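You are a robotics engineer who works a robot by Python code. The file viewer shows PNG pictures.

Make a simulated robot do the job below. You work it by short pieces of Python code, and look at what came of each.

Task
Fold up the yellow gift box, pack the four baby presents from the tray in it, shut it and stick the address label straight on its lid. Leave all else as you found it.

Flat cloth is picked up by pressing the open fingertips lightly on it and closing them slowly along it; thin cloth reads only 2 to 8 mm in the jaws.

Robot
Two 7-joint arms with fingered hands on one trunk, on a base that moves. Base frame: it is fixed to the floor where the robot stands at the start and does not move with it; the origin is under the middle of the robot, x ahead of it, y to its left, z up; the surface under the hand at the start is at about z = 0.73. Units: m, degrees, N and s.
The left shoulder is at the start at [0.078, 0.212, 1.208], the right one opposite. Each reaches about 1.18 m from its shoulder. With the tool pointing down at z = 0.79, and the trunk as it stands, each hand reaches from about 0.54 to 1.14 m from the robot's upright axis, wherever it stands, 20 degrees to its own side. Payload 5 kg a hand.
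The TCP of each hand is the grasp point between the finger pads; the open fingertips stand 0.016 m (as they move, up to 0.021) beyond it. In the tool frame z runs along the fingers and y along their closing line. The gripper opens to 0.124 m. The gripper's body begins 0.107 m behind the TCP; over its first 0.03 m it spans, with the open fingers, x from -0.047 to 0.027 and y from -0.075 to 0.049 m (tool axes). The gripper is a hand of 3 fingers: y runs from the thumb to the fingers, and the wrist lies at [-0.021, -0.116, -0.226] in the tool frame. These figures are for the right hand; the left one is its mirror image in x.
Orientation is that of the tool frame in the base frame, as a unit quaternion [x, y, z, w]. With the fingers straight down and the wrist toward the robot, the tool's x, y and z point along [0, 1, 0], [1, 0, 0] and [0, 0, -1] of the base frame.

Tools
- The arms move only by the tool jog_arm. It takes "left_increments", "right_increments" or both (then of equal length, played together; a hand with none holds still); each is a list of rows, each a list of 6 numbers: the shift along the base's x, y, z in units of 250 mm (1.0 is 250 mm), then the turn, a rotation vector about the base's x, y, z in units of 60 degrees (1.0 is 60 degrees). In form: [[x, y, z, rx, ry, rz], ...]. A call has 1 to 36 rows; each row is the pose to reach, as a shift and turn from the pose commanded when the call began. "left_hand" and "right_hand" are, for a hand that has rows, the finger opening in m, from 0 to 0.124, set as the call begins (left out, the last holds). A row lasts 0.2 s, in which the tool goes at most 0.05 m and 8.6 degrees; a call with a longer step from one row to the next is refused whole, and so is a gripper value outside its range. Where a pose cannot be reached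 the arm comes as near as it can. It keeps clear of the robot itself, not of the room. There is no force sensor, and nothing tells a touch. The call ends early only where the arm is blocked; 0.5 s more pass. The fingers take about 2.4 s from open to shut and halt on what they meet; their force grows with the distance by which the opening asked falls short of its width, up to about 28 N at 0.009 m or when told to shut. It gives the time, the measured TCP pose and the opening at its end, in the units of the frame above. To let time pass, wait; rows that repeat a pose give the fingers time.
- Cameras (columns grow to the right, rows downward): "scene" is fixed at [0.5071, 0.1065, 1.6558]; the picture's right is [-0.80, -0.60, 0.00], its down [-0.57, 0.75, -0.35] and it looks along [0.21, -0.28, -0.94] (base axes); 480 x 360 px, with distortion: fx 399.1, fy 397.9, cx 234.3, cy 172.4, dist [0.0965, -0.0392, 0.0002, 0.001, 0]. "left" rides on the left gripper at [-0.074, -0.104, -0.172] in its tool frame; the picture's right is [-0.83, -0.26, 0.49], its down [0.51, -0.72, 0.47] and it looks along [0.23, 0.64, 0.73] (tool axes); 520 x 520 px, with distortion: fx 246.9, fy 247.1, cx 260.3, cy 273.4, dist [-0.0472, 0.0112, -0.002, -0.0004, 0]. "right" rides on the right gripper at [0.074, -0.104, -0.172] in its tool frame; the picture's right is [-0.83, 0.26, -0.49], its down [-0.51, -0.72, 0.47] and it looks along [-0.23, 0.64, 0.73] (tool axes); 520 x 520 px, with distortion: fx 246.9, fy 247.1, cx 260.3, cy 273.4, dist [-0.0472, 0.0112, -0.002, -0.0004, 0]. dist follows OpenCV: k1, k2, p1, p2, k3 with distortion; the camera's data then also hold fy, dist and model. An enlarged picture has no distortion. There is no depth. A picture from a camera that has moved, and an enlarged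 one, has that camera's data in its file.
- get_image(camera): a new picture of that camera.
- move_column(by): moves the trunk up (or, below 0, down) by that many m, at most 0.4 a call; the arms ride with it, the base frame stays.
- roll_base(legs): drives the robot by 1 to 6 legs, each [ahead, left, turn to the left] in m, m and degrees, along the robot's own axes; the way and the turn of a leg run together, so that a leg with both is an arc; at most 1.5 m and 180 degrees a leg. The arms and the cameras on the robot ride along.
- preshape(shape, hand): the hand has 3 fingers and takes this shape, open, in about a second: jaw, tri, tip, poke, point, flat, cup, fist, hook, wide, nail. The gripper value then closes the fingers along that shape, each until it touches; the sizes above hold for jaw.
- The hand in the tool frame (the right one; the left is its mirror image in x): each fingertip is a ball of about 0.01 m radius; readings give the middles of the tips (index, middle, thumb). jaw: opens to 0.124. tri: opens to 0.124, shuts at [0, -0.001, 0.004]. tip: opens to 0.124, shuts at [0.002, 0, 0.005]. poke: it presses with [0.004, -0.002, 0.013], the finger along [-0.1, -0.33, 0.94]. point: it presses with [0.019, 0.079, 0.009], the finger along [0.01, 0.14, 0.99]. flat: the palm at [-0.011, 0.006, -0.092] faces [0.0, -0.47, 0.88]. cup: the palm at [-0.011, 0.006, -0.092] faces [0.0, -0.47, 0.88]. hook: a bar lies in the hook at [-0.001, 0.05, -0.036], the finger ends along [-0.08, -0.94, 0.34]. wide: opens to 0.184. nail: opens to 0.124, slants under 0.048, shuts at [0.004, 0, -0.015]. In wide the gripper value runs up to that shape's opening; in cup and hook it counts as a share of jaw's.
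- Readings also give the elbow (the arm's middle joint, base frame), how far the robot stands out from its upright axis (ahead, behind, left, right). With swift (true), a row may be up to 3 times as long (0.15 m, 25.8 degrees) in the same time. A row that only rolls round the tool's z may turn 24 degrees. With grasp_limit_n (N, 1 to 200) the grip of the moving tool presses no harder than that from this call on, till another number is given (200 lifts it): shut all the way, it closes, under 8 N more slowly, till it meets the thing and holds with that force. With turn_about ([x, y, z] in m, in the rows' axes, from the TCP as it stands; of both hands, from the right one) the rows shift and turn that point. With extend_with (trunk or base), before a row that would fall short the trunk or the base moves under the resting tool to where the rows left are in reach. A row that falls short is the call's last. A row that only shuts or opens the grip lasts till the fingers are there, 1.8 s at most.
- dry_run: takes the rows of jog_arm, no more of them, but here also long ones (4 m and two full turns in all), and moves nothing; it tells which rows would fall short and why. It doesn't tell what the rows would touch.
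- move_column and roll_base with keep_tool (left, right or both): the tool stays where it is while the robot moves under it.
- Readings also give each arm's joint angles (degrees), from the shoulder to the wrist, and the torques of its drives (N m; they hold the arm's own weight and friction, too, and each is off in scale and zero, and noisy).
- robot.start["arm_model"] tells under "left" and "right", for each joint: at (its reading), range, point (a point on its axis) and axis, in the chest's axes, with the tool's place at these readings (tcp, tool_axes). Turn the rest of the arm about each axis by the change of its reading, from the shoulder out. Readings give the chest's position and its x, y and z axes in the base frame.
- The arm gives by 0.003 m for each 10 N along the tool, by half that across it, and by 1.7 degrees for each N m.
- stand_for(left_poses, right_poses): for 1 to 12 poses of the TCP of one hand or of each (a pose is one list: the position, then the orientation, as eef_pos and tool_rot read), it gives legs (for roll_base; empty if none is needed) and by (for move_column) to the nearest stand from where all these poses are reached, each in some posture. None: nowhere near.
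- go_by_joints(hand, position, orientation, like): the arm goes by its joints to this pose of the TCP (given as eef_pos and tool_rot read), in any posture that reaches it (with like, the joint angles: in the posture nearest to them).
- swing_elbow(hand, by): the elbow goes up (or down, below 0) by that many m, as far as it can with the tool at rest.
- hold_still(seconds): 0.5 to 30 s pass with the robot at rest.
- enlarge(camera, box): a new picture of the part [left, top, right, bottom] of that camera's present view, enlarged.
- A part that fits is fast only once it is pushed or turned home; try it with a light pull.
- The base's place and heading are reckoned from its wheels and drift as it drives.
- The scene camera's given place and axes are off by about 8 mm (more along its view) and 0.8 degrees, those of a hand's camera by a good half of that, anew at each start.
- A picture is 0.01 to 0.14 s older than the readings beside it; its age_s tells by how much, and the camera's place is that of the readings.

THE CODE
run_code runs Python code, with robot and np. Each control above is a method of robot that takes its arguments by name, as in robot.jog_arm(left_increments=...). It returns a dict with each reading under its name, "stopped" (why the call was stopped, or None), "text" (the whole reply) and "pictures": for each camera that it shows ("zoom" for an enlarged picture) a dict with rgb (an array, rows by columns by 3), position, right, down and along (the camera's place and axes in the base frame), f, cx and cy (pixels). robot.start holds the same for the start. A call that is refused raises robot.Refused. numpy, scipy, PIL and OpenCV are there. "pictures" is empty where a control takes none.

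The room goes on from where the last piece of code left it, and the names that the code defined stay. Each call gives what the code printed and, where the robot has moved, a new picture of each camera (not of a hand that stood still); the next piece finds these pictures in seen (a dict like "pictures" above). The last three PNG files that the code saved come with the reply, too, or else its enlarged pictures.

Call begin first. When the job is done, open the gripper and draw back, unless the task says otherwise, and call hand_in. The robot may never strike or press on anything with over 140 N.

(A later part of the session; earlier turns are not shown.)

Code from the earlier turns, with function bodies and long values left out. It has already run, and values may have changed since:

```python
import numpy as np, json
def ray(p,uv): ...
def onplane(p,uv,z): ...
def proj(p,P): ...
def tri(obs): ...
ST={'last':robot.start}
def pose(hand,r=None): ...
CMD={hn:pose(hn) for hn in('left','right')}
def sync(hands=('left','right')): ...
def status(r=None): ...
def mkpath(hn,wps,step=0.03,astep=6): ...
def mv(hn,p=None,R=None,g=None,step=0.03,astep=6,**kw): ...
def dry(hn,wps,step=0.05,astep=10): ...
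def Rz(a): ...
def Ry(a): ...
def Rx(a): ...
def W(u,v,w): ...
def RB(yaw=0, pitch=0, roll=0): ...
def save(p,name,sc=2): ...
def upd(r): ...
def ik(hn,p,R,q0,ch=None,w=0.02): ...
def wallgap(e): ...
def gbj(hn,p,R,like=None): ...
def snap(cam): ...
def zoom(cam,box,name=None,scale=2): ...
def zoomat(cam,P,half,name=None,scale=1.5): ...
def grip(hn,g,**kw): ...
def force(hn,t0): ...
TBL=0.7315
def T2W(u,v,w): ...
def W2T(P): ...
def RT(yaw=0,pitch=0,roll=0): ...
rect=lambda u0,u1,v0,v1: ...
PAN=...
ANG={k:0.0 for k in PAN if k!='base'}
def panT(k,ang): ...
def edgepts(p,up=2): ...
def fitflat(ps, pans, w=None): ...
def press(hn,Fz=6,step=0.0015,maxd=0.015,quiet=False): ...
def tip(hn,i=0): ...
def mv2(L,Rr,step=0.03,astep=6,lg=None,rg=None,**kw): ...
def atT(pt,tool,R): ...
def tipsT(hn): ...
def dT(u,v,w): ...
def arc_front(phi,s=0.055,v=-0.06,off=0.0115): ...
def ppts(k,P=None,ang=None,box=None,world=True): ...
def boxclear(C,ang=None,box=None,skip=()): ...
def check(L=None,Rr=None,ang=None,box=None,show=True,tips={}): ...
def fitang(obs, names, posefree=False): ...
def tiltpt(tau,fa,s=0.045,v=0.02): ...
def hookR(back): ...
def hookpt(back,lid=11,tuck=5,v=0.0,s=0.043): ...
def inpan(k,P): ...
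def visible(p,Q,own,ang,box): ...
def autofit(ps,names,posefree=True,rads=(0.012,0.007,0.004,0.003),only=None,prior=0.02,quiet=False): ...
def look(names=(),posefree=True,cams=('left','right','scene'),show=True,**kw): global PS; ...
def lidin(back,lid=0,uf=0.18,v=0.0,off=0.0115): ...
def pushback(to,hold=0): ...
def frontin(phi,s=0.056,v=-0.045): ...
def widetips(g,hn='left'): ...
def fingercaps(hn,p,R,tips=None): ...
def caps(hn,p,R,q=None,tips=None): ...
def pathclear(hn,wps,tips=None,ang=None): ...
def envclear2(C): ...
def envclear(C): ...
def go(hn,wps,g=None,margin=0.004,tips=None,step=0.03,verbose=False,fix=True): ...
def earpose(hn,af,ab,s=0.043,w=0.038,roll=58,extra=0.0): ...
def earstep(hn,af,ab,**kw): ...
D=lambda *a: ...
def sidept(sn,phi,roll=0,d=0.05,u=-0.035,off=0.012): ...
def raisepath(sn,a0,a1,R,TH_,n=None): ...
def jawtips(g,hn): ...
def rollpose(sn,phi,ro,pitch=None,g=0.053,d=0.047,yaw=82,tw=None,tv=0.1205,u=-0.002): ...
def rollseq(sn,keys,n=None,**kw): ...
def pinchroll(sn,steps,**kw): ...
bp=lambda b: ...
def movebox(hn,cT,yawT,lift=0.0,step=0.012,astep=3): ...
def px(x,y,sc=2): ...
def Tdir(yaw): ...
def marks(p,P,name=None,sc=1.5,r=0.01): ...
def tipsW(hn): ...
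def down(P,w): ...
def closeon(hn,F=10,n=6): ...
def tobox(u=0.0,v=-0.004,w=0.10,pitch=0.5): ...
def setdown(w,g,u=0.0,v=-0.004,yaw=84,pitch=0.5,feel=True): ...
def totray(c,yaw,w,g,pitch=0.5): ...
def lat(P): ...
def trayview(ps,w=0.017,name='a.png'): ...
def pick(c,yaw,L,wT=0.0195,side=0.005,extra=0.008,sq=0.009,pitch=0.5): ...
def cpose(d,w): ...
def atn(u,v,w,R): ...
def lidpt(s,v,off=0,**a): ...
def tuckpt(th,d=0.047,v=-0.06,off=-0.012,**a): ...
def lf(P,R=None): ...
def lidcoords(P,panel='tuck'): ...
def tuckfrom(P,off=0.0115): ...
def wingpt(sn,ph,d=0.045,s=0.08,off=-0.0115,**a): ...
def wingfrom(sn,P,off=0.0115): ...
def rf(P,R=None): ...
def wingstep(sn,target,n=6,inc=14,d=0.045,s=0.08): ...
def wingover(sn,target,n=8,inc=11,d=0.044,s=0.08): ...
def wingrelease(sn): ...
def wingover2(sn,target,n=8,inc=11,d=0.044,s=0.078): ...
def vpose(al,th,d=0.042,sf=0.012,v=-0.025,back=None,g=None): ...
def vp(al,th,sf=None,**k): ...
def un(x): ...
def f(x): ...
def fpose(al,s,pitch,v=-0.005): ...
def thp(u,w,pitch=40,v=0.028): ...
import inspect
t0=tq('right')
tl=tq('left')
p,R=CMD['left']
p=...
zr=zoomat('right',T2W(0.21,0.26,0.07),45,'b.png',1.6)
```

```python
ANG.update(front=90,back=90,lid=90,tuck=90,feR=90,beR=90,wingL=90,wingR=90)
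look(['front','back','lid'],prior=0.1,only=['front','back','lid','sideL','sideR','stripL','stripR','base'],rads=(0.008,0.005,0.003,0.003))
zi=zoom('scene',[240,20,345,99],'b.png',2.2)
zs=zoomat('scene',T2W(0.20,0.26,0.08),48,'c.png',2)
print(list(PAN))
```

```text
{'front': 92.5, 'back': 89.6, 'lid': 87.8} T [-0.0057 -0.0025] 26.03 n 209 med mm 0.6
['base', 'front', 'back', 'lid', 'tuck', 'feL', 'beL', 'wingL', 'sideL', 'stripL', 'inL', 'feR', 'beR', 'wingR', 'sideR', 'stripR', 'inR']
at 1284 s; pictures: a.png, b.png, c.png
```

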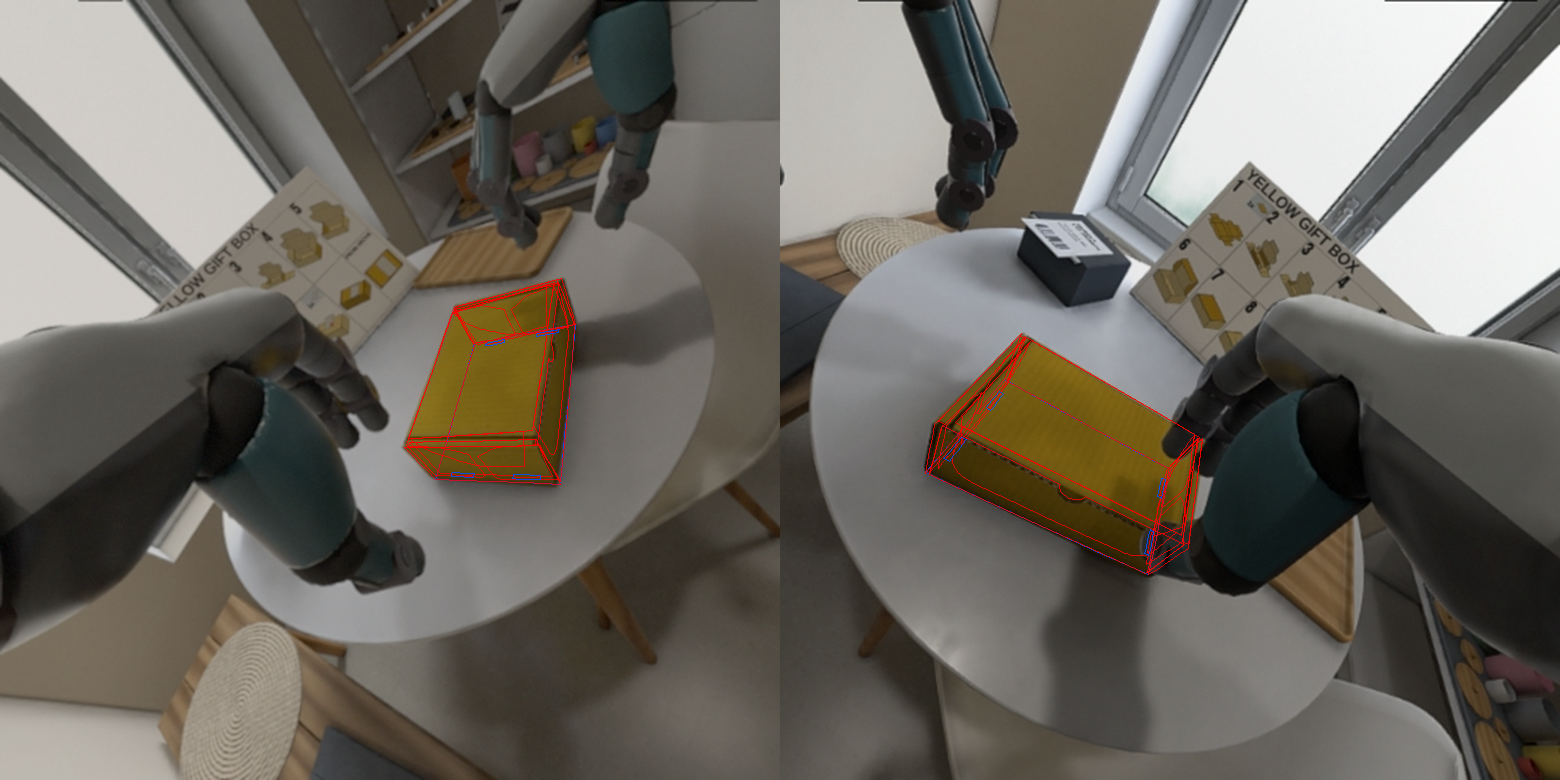

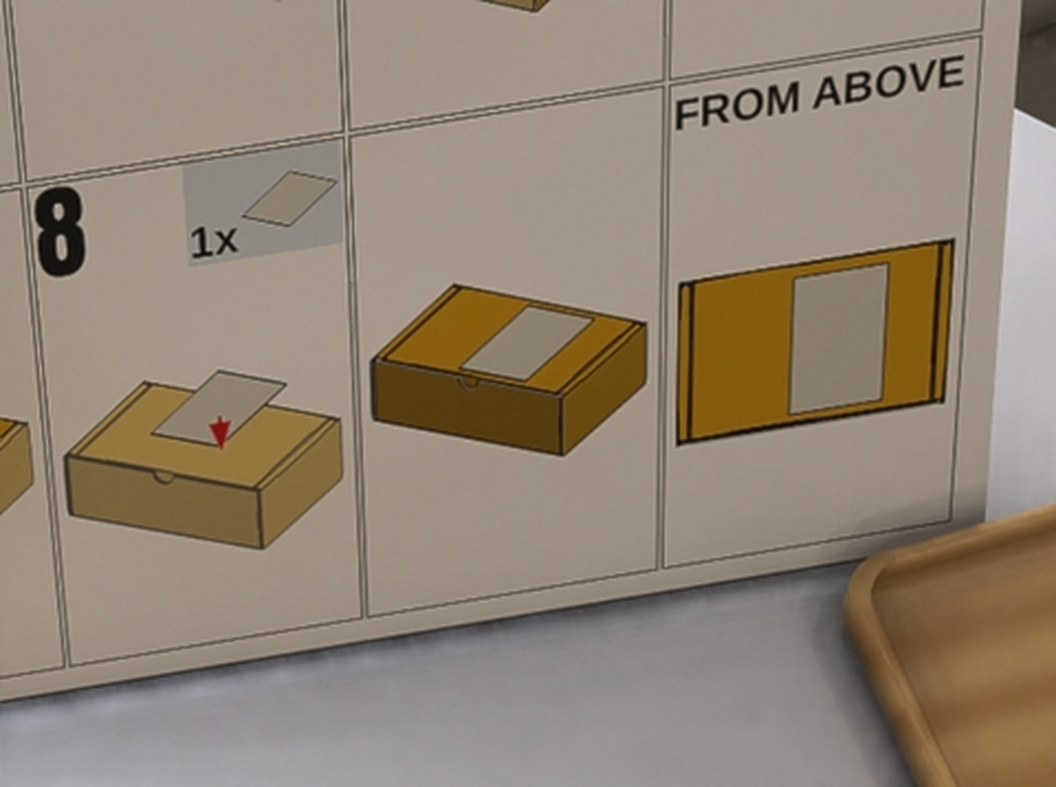

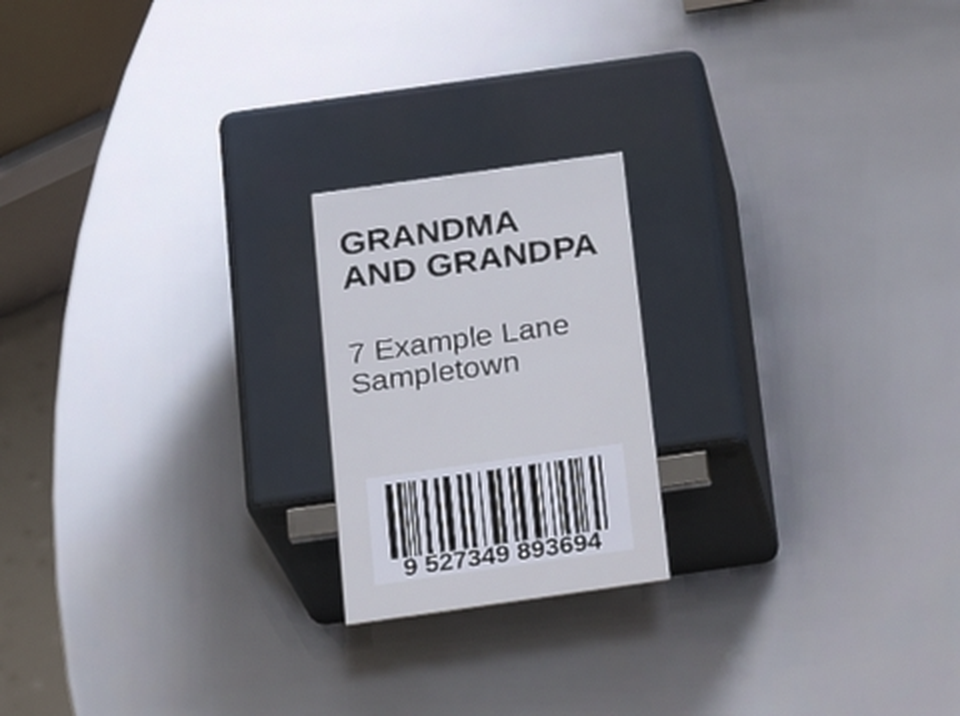

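```python
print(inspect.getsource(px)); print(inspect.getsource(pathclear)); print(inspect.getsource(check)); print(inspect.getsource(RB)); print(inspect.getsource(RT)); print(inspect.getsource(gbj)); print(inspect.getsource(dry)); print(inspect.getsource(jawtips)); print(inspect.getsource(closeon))
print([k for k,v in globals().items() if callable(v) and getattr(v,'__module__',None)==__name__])
am=robot.start['arm_model']['left']; print(am)
cs=[(312,194),(622,152),(669,577),(345,625)]; cr=[(453,287),(651,489),(316,504),(85,265)]
for a,b in zip(cs,cr):
    X,e=tri([(zs,px(*a,2)),(zr,px(*b,1.6))]); print(W2T(X).round(4),e)
```

```text
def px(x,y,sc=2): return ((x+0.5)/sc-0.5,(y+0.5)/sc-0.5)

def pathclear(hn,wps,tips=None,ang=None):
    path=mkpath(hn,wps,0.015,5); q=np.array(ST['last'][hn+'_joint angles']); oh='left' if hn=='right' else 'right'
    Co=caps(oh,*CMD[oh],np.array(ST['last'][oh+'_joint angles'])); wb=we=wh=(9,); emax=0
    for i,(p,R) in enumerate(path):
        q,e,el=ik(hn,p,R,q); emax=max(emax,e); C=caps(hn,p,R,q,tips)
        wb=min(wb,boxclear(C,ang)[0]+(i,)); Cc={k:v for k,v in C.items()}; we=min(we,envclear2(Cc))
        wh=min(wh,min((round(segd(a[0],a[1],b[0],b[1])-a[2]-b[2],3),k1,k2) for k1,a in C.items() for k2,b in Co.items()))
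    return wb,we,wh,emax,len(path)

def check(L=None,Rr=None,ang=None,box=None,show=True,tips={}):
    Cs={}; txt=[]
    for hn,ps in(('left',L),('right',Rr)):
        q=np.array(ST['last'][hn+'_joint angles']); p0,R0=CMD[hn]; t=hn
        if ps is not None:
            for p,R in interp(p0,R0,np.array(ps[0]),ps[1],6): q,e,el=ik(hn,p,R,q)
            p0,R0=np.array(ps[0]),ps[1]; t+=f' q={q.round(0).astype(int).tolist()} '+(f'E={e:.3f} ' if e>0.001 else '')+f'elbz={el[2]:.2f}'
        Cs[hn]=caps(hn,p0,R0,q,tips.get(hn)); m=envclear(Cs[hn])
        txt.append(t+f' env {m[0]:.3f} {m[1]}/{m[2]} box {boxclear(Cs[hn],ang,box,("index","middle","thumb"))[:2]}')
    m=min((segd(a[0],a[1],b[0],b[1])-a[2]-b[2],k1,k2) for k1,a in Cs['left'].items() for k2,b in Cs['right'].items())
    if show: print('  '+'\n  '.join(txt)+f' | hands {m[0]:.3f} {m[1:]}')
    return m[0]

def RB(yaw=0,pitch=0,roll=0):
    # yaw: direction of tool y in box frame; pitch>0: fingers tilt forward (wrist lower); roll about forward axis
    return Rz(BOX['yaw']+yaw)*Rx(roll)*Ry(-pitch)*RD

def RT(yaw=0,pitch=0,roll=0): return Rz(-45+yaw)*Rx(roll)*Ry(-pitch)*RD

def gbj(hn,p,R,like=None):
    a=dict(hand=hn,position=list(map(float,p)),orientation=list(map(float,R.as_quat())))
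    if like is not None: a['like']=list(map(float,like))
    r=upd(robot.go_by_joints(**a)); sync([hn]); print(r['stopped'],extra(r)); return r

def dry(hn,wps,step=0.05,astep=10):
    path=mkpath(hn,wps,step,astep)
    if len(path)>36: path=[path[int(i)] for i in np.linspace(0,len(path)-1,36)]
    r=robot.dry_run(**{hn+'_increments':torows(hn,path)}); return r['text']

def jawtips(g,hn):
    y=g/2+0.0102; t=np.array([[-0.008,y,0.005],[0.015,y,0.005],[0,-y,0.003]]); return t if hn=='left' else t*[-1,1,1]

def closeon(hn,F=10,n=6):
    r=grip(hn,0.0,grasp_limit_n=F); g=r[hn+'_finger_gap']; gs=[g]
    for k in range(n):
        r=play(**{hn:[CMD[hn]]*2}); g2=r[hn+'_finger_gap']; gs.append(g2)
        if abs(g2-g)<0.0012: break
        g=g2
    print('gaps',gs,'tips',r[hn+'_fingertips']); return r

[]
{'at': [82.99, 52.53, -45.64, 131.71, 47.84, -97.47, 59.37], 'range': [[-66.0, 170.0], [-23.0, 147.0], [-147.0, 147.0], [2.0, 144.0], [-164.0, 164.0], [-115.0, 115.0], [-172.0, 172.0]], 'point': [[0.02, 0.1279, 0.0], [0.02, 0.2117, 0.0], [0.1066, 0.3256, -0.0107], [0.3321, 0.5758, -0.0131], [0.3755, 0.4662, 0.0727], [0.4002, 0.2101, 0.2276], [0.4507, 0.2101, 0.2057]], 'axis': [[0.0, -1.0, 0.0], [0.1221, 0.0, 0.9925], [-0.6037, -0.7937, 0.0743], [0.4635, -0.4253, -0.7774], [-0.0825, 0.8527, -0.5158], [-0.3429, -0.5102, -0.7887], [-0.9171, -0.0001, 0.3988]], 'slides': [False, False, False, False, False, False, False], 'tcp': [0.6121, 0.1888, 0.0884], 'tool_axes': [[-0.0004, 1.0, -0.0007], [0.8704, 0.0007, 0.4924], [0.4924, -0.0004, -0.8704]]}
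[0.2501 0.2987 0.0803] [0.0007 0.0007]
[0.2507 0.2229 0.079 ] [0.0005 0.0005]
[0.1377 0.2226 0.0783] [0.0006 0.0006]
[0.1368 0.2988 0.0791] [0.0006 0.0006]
at 1284 s; pictures: none, as the robot has not moved
```

```python
for nm,a,b in [('bar front R',(709,482),(453,538)),('bar front R2',(709,482),(432,541)),('bar back R',(707,452),(453,538))]:
    X,e=tri([(zs,px(*a,2)),(zr,px(*b,1.6))]); print(nm,W2T(X).round(4),e)
for a in [(287,509),(289,538),(707,452),(709,482),(250,503),(747,438),(222,115),(700,52)]:
    print(a,W2T(onplane(zs,px(*a,2),TBL+0.078)).round(4))
def RS(yawT,pitch=0,roll=0):
    # palm-up: tool z along yawT (T frame) pitched down by pitch, tool y down
    M=Rotation.from_matrix(np.array([[0,-1,0],[0,0,-1],[1,0,0]]).T) if 'Rotation' in globals() else None
    return Rz(-45+yawT)*Ry(pitch)*Rx(roll)*M
from scipy.spatial.transform import Rotation
print(RS(45).as_matrix().round(2))
rng=np.array(am['range'])
def allik(hn,p,R,n=60):
    out=[]; rs=np.random.RandomState(0)
    for k in range(n):
        q0=rng[:,0]+(rng[:,1]-rng[:,0])*rs.uniform(0.15,0.85,7)
        q=q0
        for _ in range(4): q,e,el=ik(hn,p,R,q)
        if e<0.001: out.append((q,el))
    return out
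for p,R in [(T2W(0.143,0.26,0.079),RS(0)),(T2W(0.143,0.26,0.079),RS(10)),(W(-0.05,-0.02,0.095),RS(26,12))]:
    o=allik('left',p,R,25); print(len(o))
    for q,el in sorted(o,key=lambda a:a[1][2]): print(q.round(0),el.round(2),round(wallgap(el),2))
```

```text
bar front R [0.1615 0.2089 0.0803] [0.002 0.002]
bar front R2 [0.1612 0.2106 0.0775] [0.0001 0.0001]
bar back R [0.1684 0.2106 0.0778] [0.0006 0.0006]
(287, 509) [0.1693 0.3102 0.078 ]
(289, 538) [0.1618 0.3102 0.078 ]
(707, 452) [0.1688 0.2102 0.078 ]
(709, 482) [0.161  0.2105 0.078 ]
(250, 503) [0.1722 0.3188 0.078 ]
(747, 438) [0.171  0.2004 0.078 ]
(222, 115) [0.2771 0.3191 0.078 ]
(700, 52) [0.2764 0.2009 0.078 ]
[[ 0.  0.  1.]
 [-1.  0.  0.]
 [ 0. -1.  0.]]
25
[  65.   27.  -13.   73. -136.   51.  -17.] [0.31 0.27 0.86] 0.43
[ 73.  -8.  42.  73.  10. -70. 123.] [0.25 0.02 0.87] 0.69
[  72.   40.  -38.   73. -126.   39.   -3.] [0.35 0.34 0.93] 0.35
[  73.   41.  -42.   73. -124.   38.   -1.] [0.35 0.35 0.94] 0.35
[ 86. -17.  66.  73.  -5. -71. 106.] [ 0.26 -0.06  0.94] 0.76
[  87.   48.  -68.   73.   61.  -27. -169.] [0.39 0.37 1.02] 0.31
[  87.   48.  -68.   73.   61.  -27. -169.] [0.39 0.37 1.02] 0.31
[  91.   49.  -75.   73. -118.   25.   14.] [0.39 0.37 1.04] 0.31
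[100. -20.  91.  73. 161.  68. -90.] [ 0.29 -0.1   1.04] 0.78
[ 102.   50.  -94.   73.   63.  -18. -156.] [0.41 0.37 1.09] 0.3
[ 105.   49.  -99.   73.   63.  -16. -152.] [0.41 0.36 1.1 ] 0.31
[ 105.   49. -100.   73.   63.  -15. -152.] [0.42 0.36 1.1 ] 0.31
[ 111.   48. -110.   73.   60.  -12. -144.] [0.42 0.35 1.13] 0.31
[ 121.   44. -129.   73.   28.   -5. -100.] [0.44 0.32 1.18] 0.33
[-56. 137.  45.  73.  -3.  -5. -65.] [0.44 0.31 1.19] 0.34
[-55. 138.  44.  73.  -8.  -5. -59.] [0.44 0.31 1.2 ] 0.35
[-54. 139.  42.  73. 159.   5. 135.] [0.44 0.3  1.2 ] 0.35
[ 126.   41. -138.   73.  158.    5.  136.] [0.44 0.3  1.2 ] 0.35
[ 126.   41. -139.   73.  156.    5.  139.] [0.44 0.3  1.2 ] 0.35
[ 126.   41. -139.   73.  -27.   -5.  -39.] [0.44 0.3  1.21] 0.35
[125.  -9. 136.  73. -43. -53.  62.] [ 0.37 -0.05  1.21] 0.7
[ 127.   40. -142.   73.  -36.   -6.  -27.] [0.44 0.29 1.21] 0.36
[ 128.   39. -144.   73.  -44.   -7.  -18.] [0.44 0.29 1.22] 0.36
[128.  -5. 144.  73. -46. -49.  57.] [ 0.38 -0.03  1.23] 0.68
[-49. 144.  29.  73. -57. -10.   0.] [0.44 0.27 1.23] 0.38
21
[  63.   21.   -8.   76. -152.   53.   -5.] [0.29 0.24 0.84] 0.47
[ 73. -13.  43.  76.   2. -63. 131.] [ 0.23 -0.02  0.87] 0.73
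[  69.   36.  -34.   76. -144.   44.   14.] [0.33 0.32 0.9 ] 0.38
[  72.   39.  -40.   76.   37.  -42. -161.] [0.35 0.34 0.92] 0.36
[ 82. -20.  61.  76.  -7. -63. 117.] [ 0.24 -0.08  0.93] 0.78
[  74.   41.  -45.   76.   38.  -40. -158.] [0.35 0.34 0.94] 0.35
[  81.   45.  -59.   76.   39.  -36. -149.] [0.37 0.36 0.98] 0.33
[  87.   47.  -69.   76.   40.  -33. -143.] [0.39 0.36 1.01] 0.32
[  89.   47.  -73.   76.   40.  -31. -140.] [0.39 0.36 1.02] 0.32
[  93.   48.  -79.   76.   40.  -30. -136.] [0.4  0.36 1.04] 0.31
[ 108.   48. -105.   76.   35.  -23. -115.] [0.42 0.35 1.11] 0.32
[ 116.   45. -119.   76.   29.  -19. -100.] [0.43 0.33 1.15] 0.33
[-63. 135.  60.  76.  28. -19. -99.] [0.43 0.33 1.16] 0.33
[ 126.   40. -138.   76.   10.  -16.  -68.] [0.44 0.29 1.21] 0.36
[ 129.   37. -144.   76.    3.  -15.  -57.] [0.44 0.27 1.22] 0.38
[ 129.   37. -144.   76.    3.  -15.  -57.] [0.44 0.27 1.22] 0.38
[-50. 144.  33.  76.  -1. -15. -50.] [0.44 0.26 1.23] 0.39
[-50. 144.  33.  76.  -1. -15. -50.] [0.44 0.26 1.23] 0.39
[-50. 144.  33.  76.  -1. -15. -50.] [0.44 0.26 1.23] 0.39
[129.  -9. 144.  76. -37. -42.  58.] [ 0.36 -0.06  1.24] 0.71
[129.  -9. 144.  76. -37. -42.  58.] [ 0.36 -0.06  1.24] 0.71
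20
[ 40.  -9. -11. 118. 161.  89.  12.] [0.03 0.09 0.74] 0.71
[ 40.  -9. -11. 118. 161.  89.  12.] [0.03 0.09 0.74] 0.71
[  46.   10.  -25.  118.   -7.  -94. -147.] [0.14 0.2  0.75] 0.57
[  46.   10.  -25.  118.   -7.  -94. -146.] [0.14 0.2  0.75] 0.56
[ 38. -19.  -4. 118. 155.  85.   2.] [-0.02  0.03  0.75] 0.79
[  52.   20.  -34.  118.   -0.  -95. -135.] [0.21 0.25 0.78] 0.5
[  57.   26.  -41.  118.    5.  -94. -127.] [0.25 0.28 0.81] 0.45
[  61.   29.  -46.  118.    8.  -94. -121.] [0.28 0.29 0.84] 0.43
[  68.   35.  -56.  118.   13.  -92. -113.] [0.32 0.31 0.88] 0.4
[  70.   36.  -58.  118.   14.  -92. -111.] [0.33 0.31 0.89] 0.39
[  70.   36.  -59.  118.   15.  -92. -110.] [0.33 0.31 0.9 ] 0.39
[  74.   37.  -63.  118.   16.  -91. -107.] [0.35 0.32 0.92] 0.38
[  81.   40.  -71.  118. -161.   89.   79.] [0.37 0.32 0.95] 0.37
[  82.   40.  -72.  118. -160.   89.   80.] [0.37 0.32 0.96] 0.36
[ 106.   41. -101.  118. -151.   80.   98.] [0.43 0.3  1.1 ] 0.36
[ -63.  142.   66.  118. -148.   76.  106.] [0.44 0.27 1.16] 0.38
[-57. 144.  59. 118.  33. -73. -69.] [0.45 0.25 1.19] 0.39
[-57. 144.  59. 118.  33. -73. -69.] [0.45 0.25 1.19] 0.39
[-57. 144.  59. 118.  33. -73. -69.] [0.45 0.25 1.19] 0.39
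[-57. 144.  59. 118.  33. -73. -69.] [0.45 0.25 1.19] 0.39
at 1284 s; pictures: none, as the robot has not moved
```

```python
def qpath(hn,wps,every=3):
    q=np.array(ST['last'][hn+'_joint angles']); path=mkpath(hn,wps,0.015,5)
    for i,(p,R) in enumerate(path):
        q,e,el=ik(hn,p,R,q)
        if i%every==0 or i==len(path)-1: print(i,q.round(0),round(e,4),el.round(2),round(wallgap(el),2))
w1=[(T2W(-0.03,0.24,0.20),RS(5,25))]
print(np.degrees((w1[0][1]*CMD['left'][1].inv()).magnitude()))
qpath('left',w1+[(T2W(0.10,0.26,0.085),RS(0,0))])
print(pathclear('left',w1+[(T2W(0.10,0.26,0.085),RS(0,0))]))
print(dry('left',w1+[(T2W(0.10,0.26,0.085),RS(0,0)),(T2W(0.143,0.26,0.079),RS(0,0))]))
```

```text
152.39161036372275
0 [ 63.  57. -21. 101.  85. -68. -31.] 0.0 [0.31 0.48 0.99] 0.24
3 [ 67.  56. -24.  99.  85. -72. -45.] 0.0 [0.32 0.47 0.99] 0.25
6 [ 71.  55. -27.  98.  84. -76. -58.] 0.0 [0.33 0.46 1.  ] 0.26
9 [ 74.  55. -29.  97.  83. -79. -70.] 0.0 [0.34 0.45 1.01] 0.26
12 [ 76.  55. -32.  97.  81. -81. -83.] 0.0 [0.35 0.44 1.01] 0.26
15 [ 78.  55. -35.  98.  78. -83. -95.] 0.0 [0.35 0.44 1.02] 0.26
18 [  79.   55.  -37.   99.   75.  -83. -108.] 0.0 [0.36 0.44 1.02] 0.26
21 [  80.   56.  -39.  100.   72.  -83. -121.] 0.0 [0.36 0.45 1.03] 0.26
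24 [  80.   57.  -41.  100.   69.  -82. -133.] 0.0 [0.36 0.45 1.04] 0.25
27 [  81.   59.  -43.  101.   66.  -79. -146.] 0.0 [0.35 0.46 1.04] 0.25
30 [  81.   60.  -45.  102.   64.  -76. -160.] 0.0 [0.35 0.47 1.05] 0.24
33 [  77.   58.  -45.   98.   60.  -66. -162.] 0.0 [0.35 0.46 1.03] 0.25
36 [  75.   56.  -45.   94.   57.  -56. -165.] 0.0 [0.34 0.45 1.  ] 0.26
39 [  73.   52.  -45.   88.   55.  -46. -169.] 0.0 [0.34 0.43 0.98] 0.28
42 [  78.   51.  -56.   80.   57.  -32. -169.] 0.0 [0.36 0.41 0.99] 0.29
((0.097, 'middle', 'sideL', 36), (-0.003, 'middle0', 'table'), (np.float64(0.142), 'middle0', 'index0'), np.float64(3.142481254013182e-05), 43)
every row is in reach
left fingertips at the last pose, as now bent (base frame): [[0.874, -0.08, 0.764], [0.856, -0.096, 0.764], [0.867, -0.085, 0.855]]
at 1284 s; pictures: scene
```

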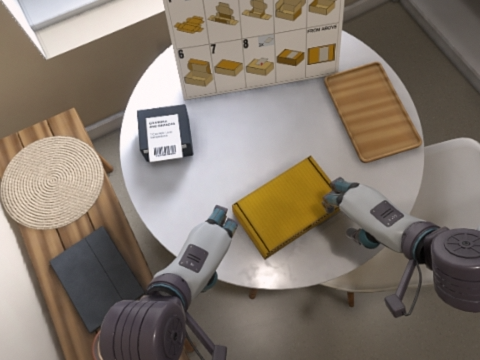

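```python
grip('left',0.026)
go('left',[(T2W(-0.03,0.24,0.20),RS(5,25))],verbose=True)
status()
go('left',[(T2W(0.06,0.26,0.12),RS(0,5))],verbose=True)
status(); print(ST['last']['left_fingertips'])
for c in ('left','right'):
    p=snap(c); save(p,c+'.png',1.6)
zr=zoomat('right',T2W(0.04,0.26,0.09),110,'b.png',1.8)
```

```text
gap 0.026 [[-0.0078, 0.0182, 0.0033], [0.0149, 0.0224, 0.0038], [-0.0013, -0.0204, 0.003]]
left box (0.119, 'middle0', 'stripL', 20) env (0.084, 'fore', 'wall') hands (np.float64(0.152), 'palm', 'palm') ikerr 0.0 n 31
left [0.7266 0.0257 0.9307] err [-0.0004 -0.0004 -0.0008] aerr [ 0.1  0.3 -0.3] gap 0.0239 q [80.3, 59.8, -44.3, 101.3, 63.8, -76.5, -160.2] elb [0.3486 0.4677 1.0453] wallgap 0.24
right [ 0.4657 -0.1642  0.9023] err [ 0.0017 -0.0004  0.0008] aerr [ 0.2 -0.  -0. ] gap 0.0408 q [106.2, 24.1, -86.5, 115.1, 30.8, -86.4, 82.2] elb [ 0.0755 -0.5074  1.0859] wallgap 1.238
t 1292.3 stopped None
left box (0.103, 'middle0', 'sideL', 6) env (0.05, 'middle0', 'table') hands (np.float64(0.179), 'wrist', 'cam') ikerr 0.0001 n 9
left [ 0.8037 -0.0244  0.8507] err [-0.0011 -0.001  -0.0008] aerr [-0.1 -0.3  0. ] gap 0.0239 q [72.4, 53.8, -44.9, 88.8, 56.4, -44.5, -170.3] elb [0.3382 0.4372 0.9812] wallgap 0.272
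right [ 0.4657 -0.1645  0.9021] err [ 0.0017 -0.0007  0.0006] aerr [ 0.3  0.1 -0. ] gap 0.0408 q [106.4, 24.1, -86.3, 115.2, 31.0, -86.6, 82.1] elb [ 0.0791 -0.5065  1.0834] wallgap 1.236
t 1294.3 stopped None
[[-0.0075, 0.023, 0.0052], [0.0147, 0.0226, 0.0047], [0.0007, -0.0227, 0.0044]]
at 1294 s; pictures: scene, left, left.png, right.png, b.png
```

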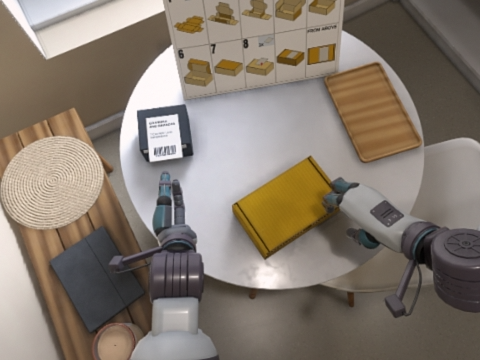

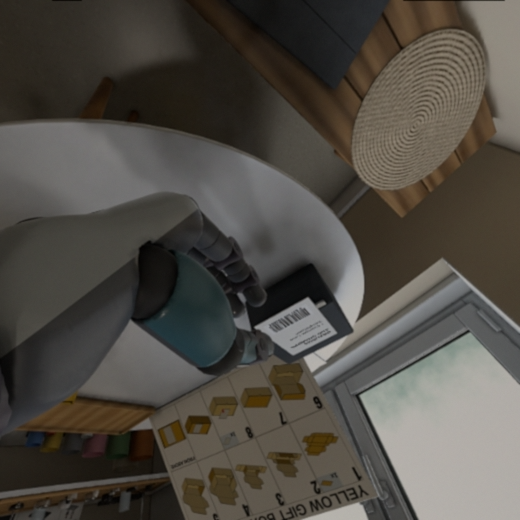

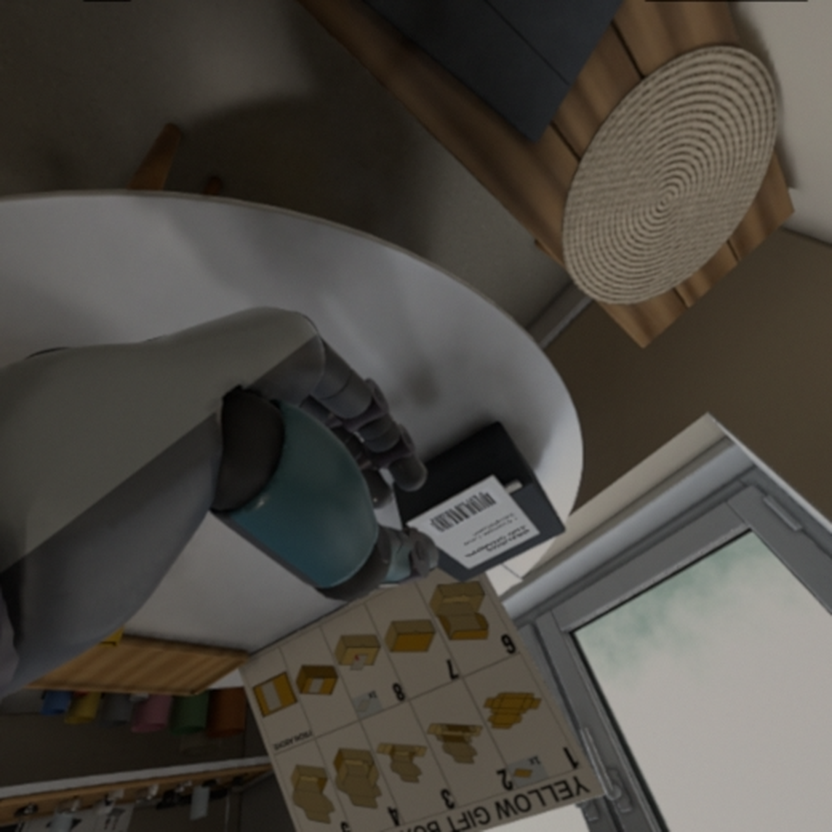

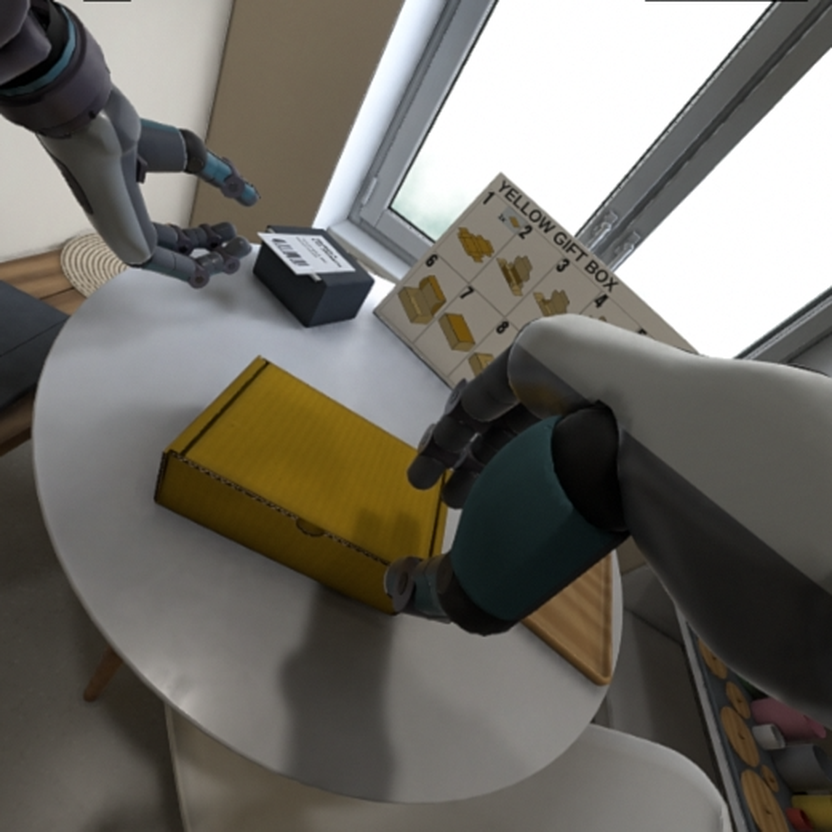

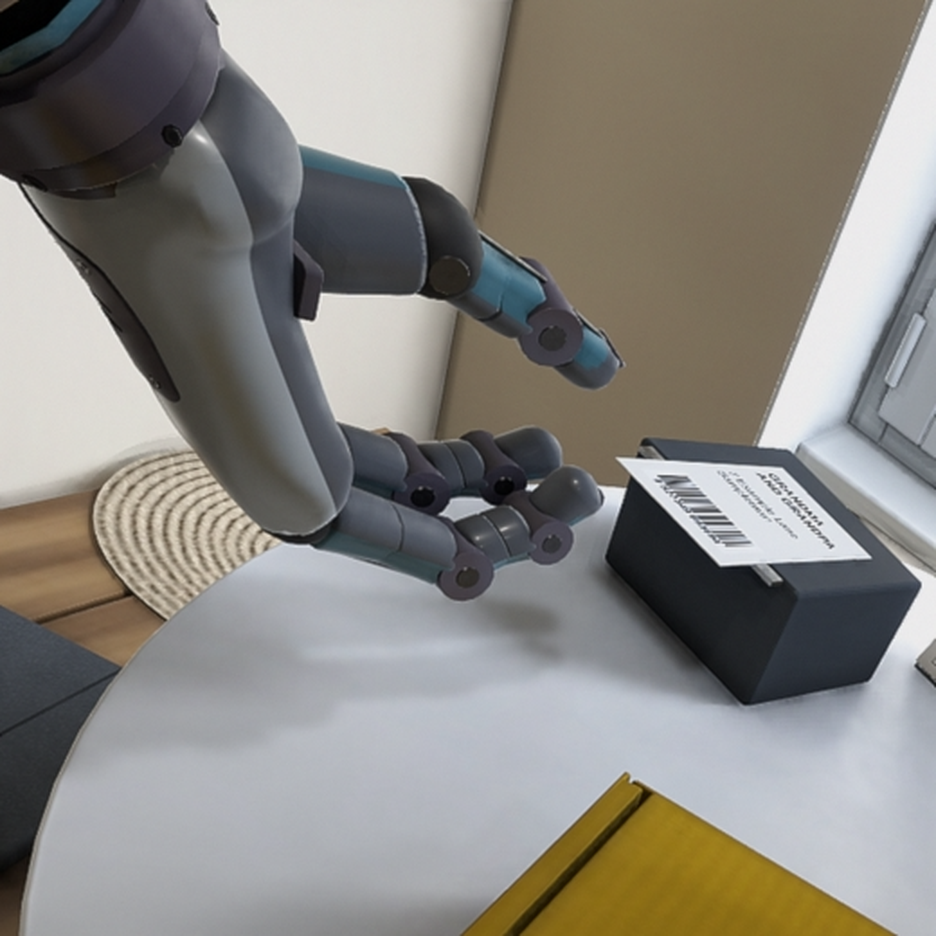

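```python
pL,RL=pose('left')
def ontoolx(p,uv,x0):
    d=RL.inv().apply(ray(p,uv)); o=RL.inv().apply(np.array(p['position'])-pL); return o+d*(x0-o[0])/d[0]
for nm,uv,x0 in [('PIP',(465,575),0.025),('PIP bottom',(462,601),0.025),('DIP',(549,543),0.024),('DIP bottom',(546,565),0.024),('tip',(573,497),0.015),('knuckle',(300,540),0.02),('iPIP',(422,493),0.002),('iDIP',(504,485),0.001),('itip',(533,455),-0.008),('thumb',(592,362),0.0),('thumbIP',(553,337),0.01)]:
    print(nm,ontoolx(zr,px(*uv,1.8),x0).round(4))
r=upd(robot.swing_elbow(hand='left',by=0.09)); status()
sync(['left']); 
zl=zoomat('left',T2W(0.19,0.26,0.079),55,'a.png',1.8)
zr2=zoomat('right',T2W(0.19,0.26,0.079),44,'b.png',1.8)
zs=zoomat('scene',T2W(0.17,0.26,0.08),56,'c.png',2)
```

```text
PIP [ 0.025   0.0531 -0.0361]
PIP bottom [ 0.025   0.0651 -0.034 ]
DIP [ 0.024   0.0373 -0.0035]
DIP bottom [ 0.024   0.0476 -0.0013]
tip [0.015  0.0217 0.0088]
knuckle [ 0.02    0.0458 -0.0938]
iPIP [ 0.002   0.0357 -0.0429]
iDIP [ 0.001   0.029  -0.0103]
itip [-0.008   0.02    0.0062]
thumb [ 0.     -0.0256  0.0108]
thumbIP [ 0.01   -0.0352 -0.0175]
left [ 0.804 -0.024  0.851] err [-0.0008 -0.0006 -0.0005] aerr [-0.1  0.2  0.2] gap 0.0239 q [92.3, 59.9, -75.7, 88.5, 61.0, -33.1, -159.1] elb [0.3687 0.451  1.0759] wallgap 0.247
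right [ 0.4655 -0.1642  0.902 ] err [ 0.0015 -0.0004  0.0005] aerr [ 0.3  0.1 -0. ] gap 0.0408 q [106.1, 24.1, -86.5, 115.1, 30.8, -86.4, 82.2] elb [ 0.0779 -0.5062  1.0875] wallgap 1.236
t 1296.0 stopped None
at 1296 s; pictures: scene, left, a.png, b.png, c.png
```

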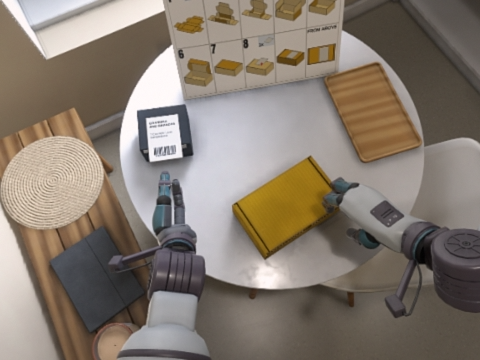

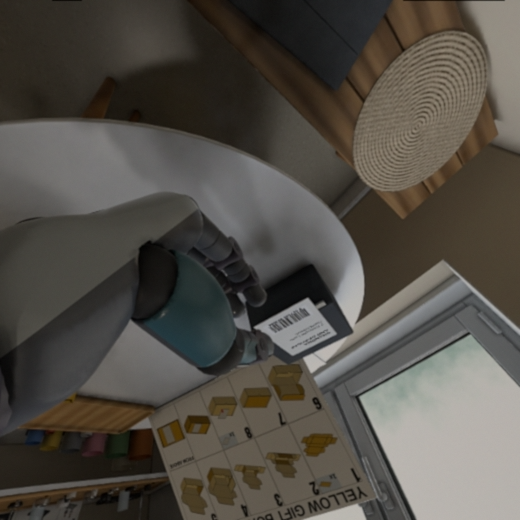

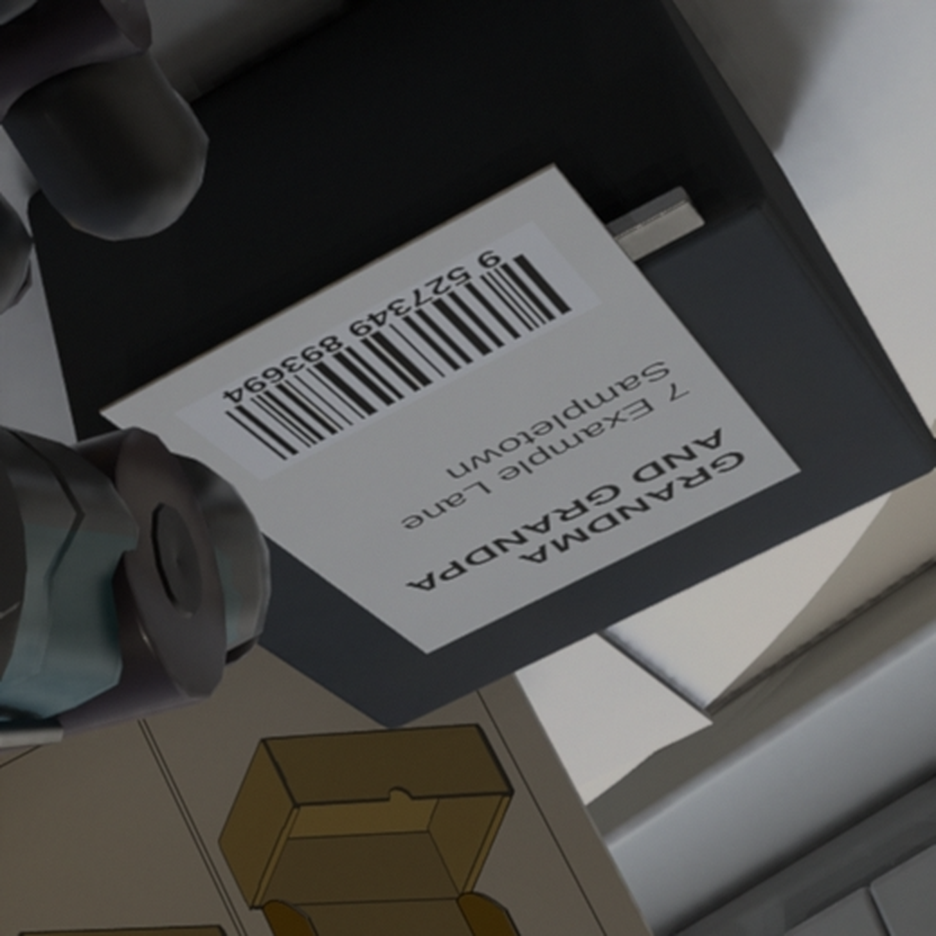

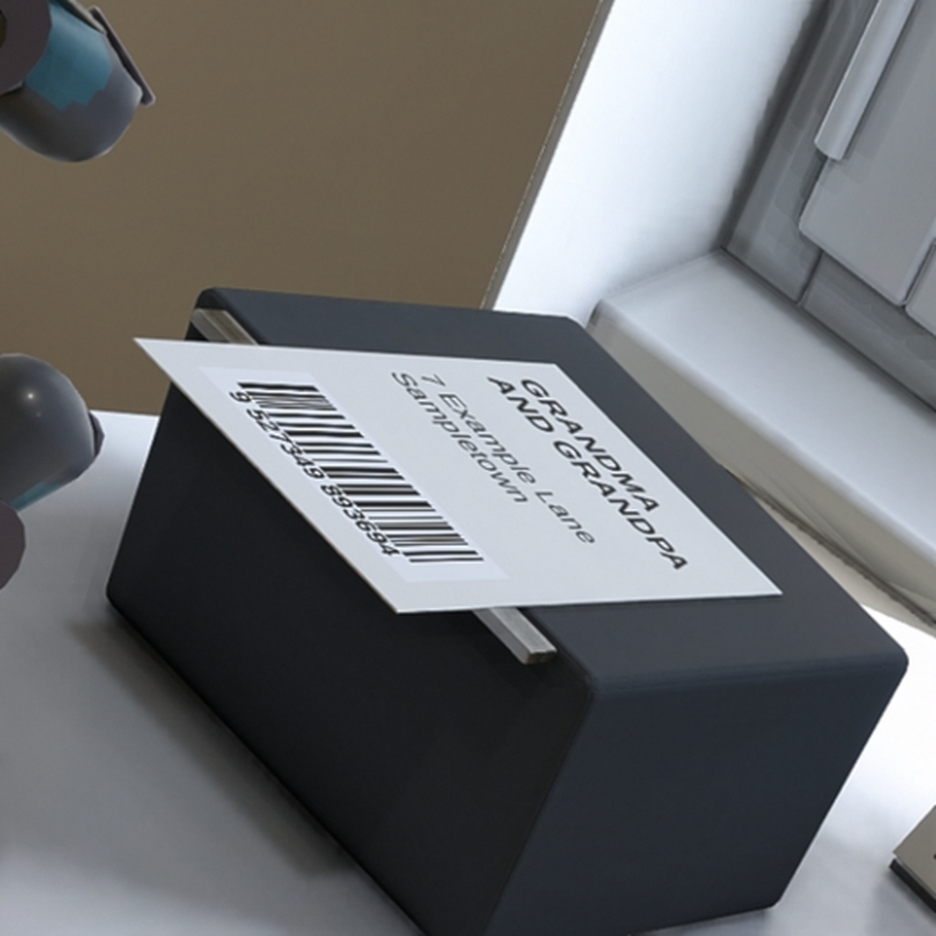

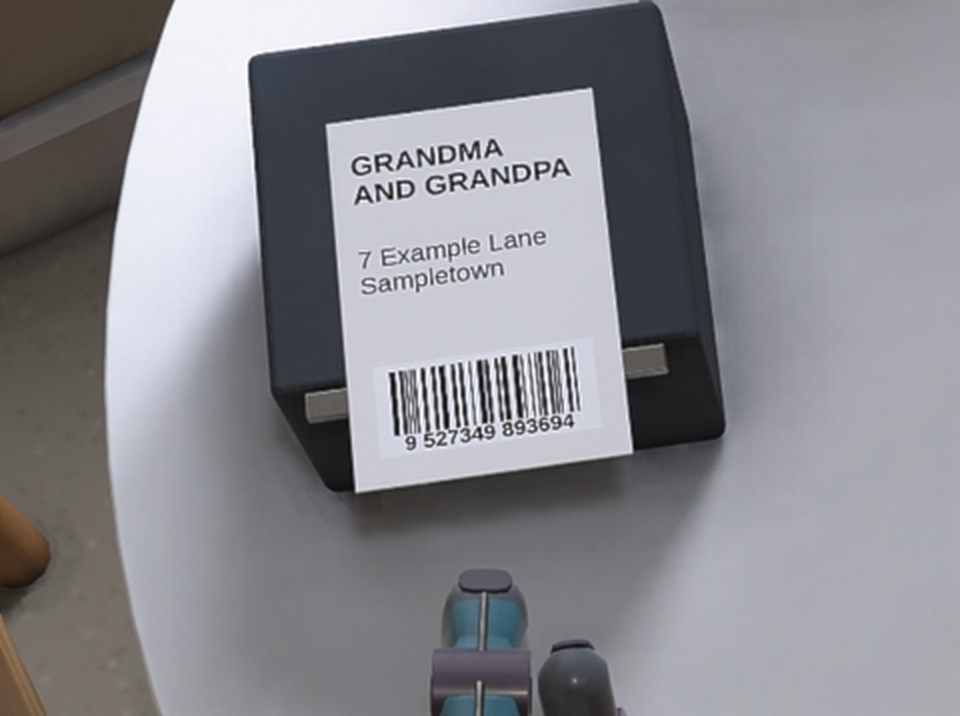

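```python
cs=[(326,124),(592,88),(633,453),(355,492)]; cr=[(553,364),(782,595),(397,612),(133,338)]; cl=[(801,471),(427,653),(100,412),(554,166)]
LC=[]
for a,b,c in zip(cs,cr,cl):
    X,e=tri([(zs,px(*a,2)),(zr2,px(*b,1.8)),(zl,px(*c,1.8))]); X2,e2=tri([(zs,px(*a,2)),(zl,px(*c,1.8))]); print(W2T(X).round(4),e,W2T(X2).round(4),e2); LC.append(X)
LW,LL=0.076,0.114
OBJ=np.array([[LL/2,LW/2,0],[LL/2,-LW/2,0],[-LL/2,-LW/2,0],[-LL/2,LW/2,0]])
from scipy.optimize import least_squares
def labfit(obs,c0,R0,idx=None):
    def un(x): return c0+x[:3],Rotation.from_rotvec(x[3:])*R0
    def f(x):
        c,R=un(x); P=c+R.apply(OBJ); out=[]
        for p,uvs in obs:
            for Pi,uv in zip(P,uvs):
                if uv is None: continue
                out+=list((proj(p,Pi)[0]-np.array(uv))*np.linalg.norm(Pi-p['position'])/p['f']*1000)
        return np.array(out)
    s=least_squares(f,np.zeros(6)); c,R=un(s.x); return c,R,np.abs(s.fun).max().round(2)
for nm,o in [('left',[(zl,[px(*c,1.8) for c in cl])]),('right',[(zr2,[px(*c,1.8) for c in cr])]),('all',[(zl,[px(*c,1.8) for c in cl]),(zr2,[px(*c,1.8) for c in cr]),(zs,[px(*c,2) for c in cs])])]:
    c,R,e=labfit(o,np.mean(LC,0),Rz(-45)); print(nm,W2T(c).round(4),(Rz(45)*R).as_euler('ZYX',degrees=True).round(1),e)
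```

```text
[0.2522 0.3007 0.0763] [0.0017 0.0022 0.0023] [0.2555 0.3004 0.072 ] [0.0004 0.0004]
[0.2526 0.224  0.0757] [0.0013 0.0021 0.0022] [0.2551 0.2232 0.0721] [0.0001 0.0001]
[0.1383 0.2236 0.0751] [0.0014 0.0021 0.0025] [0.1408 0.2226 0.0705] [0.0004 0.0004]
[0.138  0.3005 0.0756] [0.0017 0.0022 0.0026] [0.1414 0.3003 0.07  ] [0.0001 0.0001]
left [0.1907 0.2636 0.0757] [ 0.  -0.2  0.2] 0.0
right [0.1924 0.2603 0.0795] [ 0.6 -0.1  0.6] 0.11
all [0.1948 0.2622 0.0762] [ 0.2 -0.2  0.6] 3.19
at 1296 s; pictures: none, as the robot has not moved
```

```python
RL0=RS(0,3)
go('left',[(T2W(0.085,0.264,0.090),RL0),(T2W(0.112,0.264,0.0785),RL0)],verbose=True)
status(); print(tipsT('left'))
zl=zoomat('left',T2W(0.16,0.26,0.079),80,'a.png',1.8)
zr2=zoomat('right',T2W(0.14,0.26,0.06),55,'b.png',1.8)
zs=zoomat('scene',T2W(0.17,0.26,0.08),56,'c.png',2)
```

```text
left box (0.104, 'palm', 'sideL', 4) env (0.007, 'middle0', 'table') hands (np.float64(0.204), 'wrist', 'index0') ikerr 0.0 n 5
left [ 0.8436 -0.0567  0.809 ] err [-0.0008  0.0006 -0.001 ] aerr [ 0.1  0.  -0.1] gap 0.0239 q [91.2, 52.7, -76.4, 77.3, 62.9, -27.4, -164.4] elb [0.3854 0.4021 1.0473] wallgap 0.284
right [ 0.4655 -0.1642  0.9024] err [ 0.0015 -0.0004  0.0009] aerr [ 0.2  0.2 -0. ] gap 0.0408 q [106.1, 24.1, -86.5, 115.1, 30.8, -86.4, 82.2] elb [ 0.0779 -0.5062  1.0875] wallgap 1.236
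t 1297.6 stopped None
[[0.115  0.2714 0.0543]
 [0.1145 0.2492 0.0547]
 [0.1166 0.2632 0.0999]]
at 1298 s; pictures: scene, left, a.png, b.png, c.png
```

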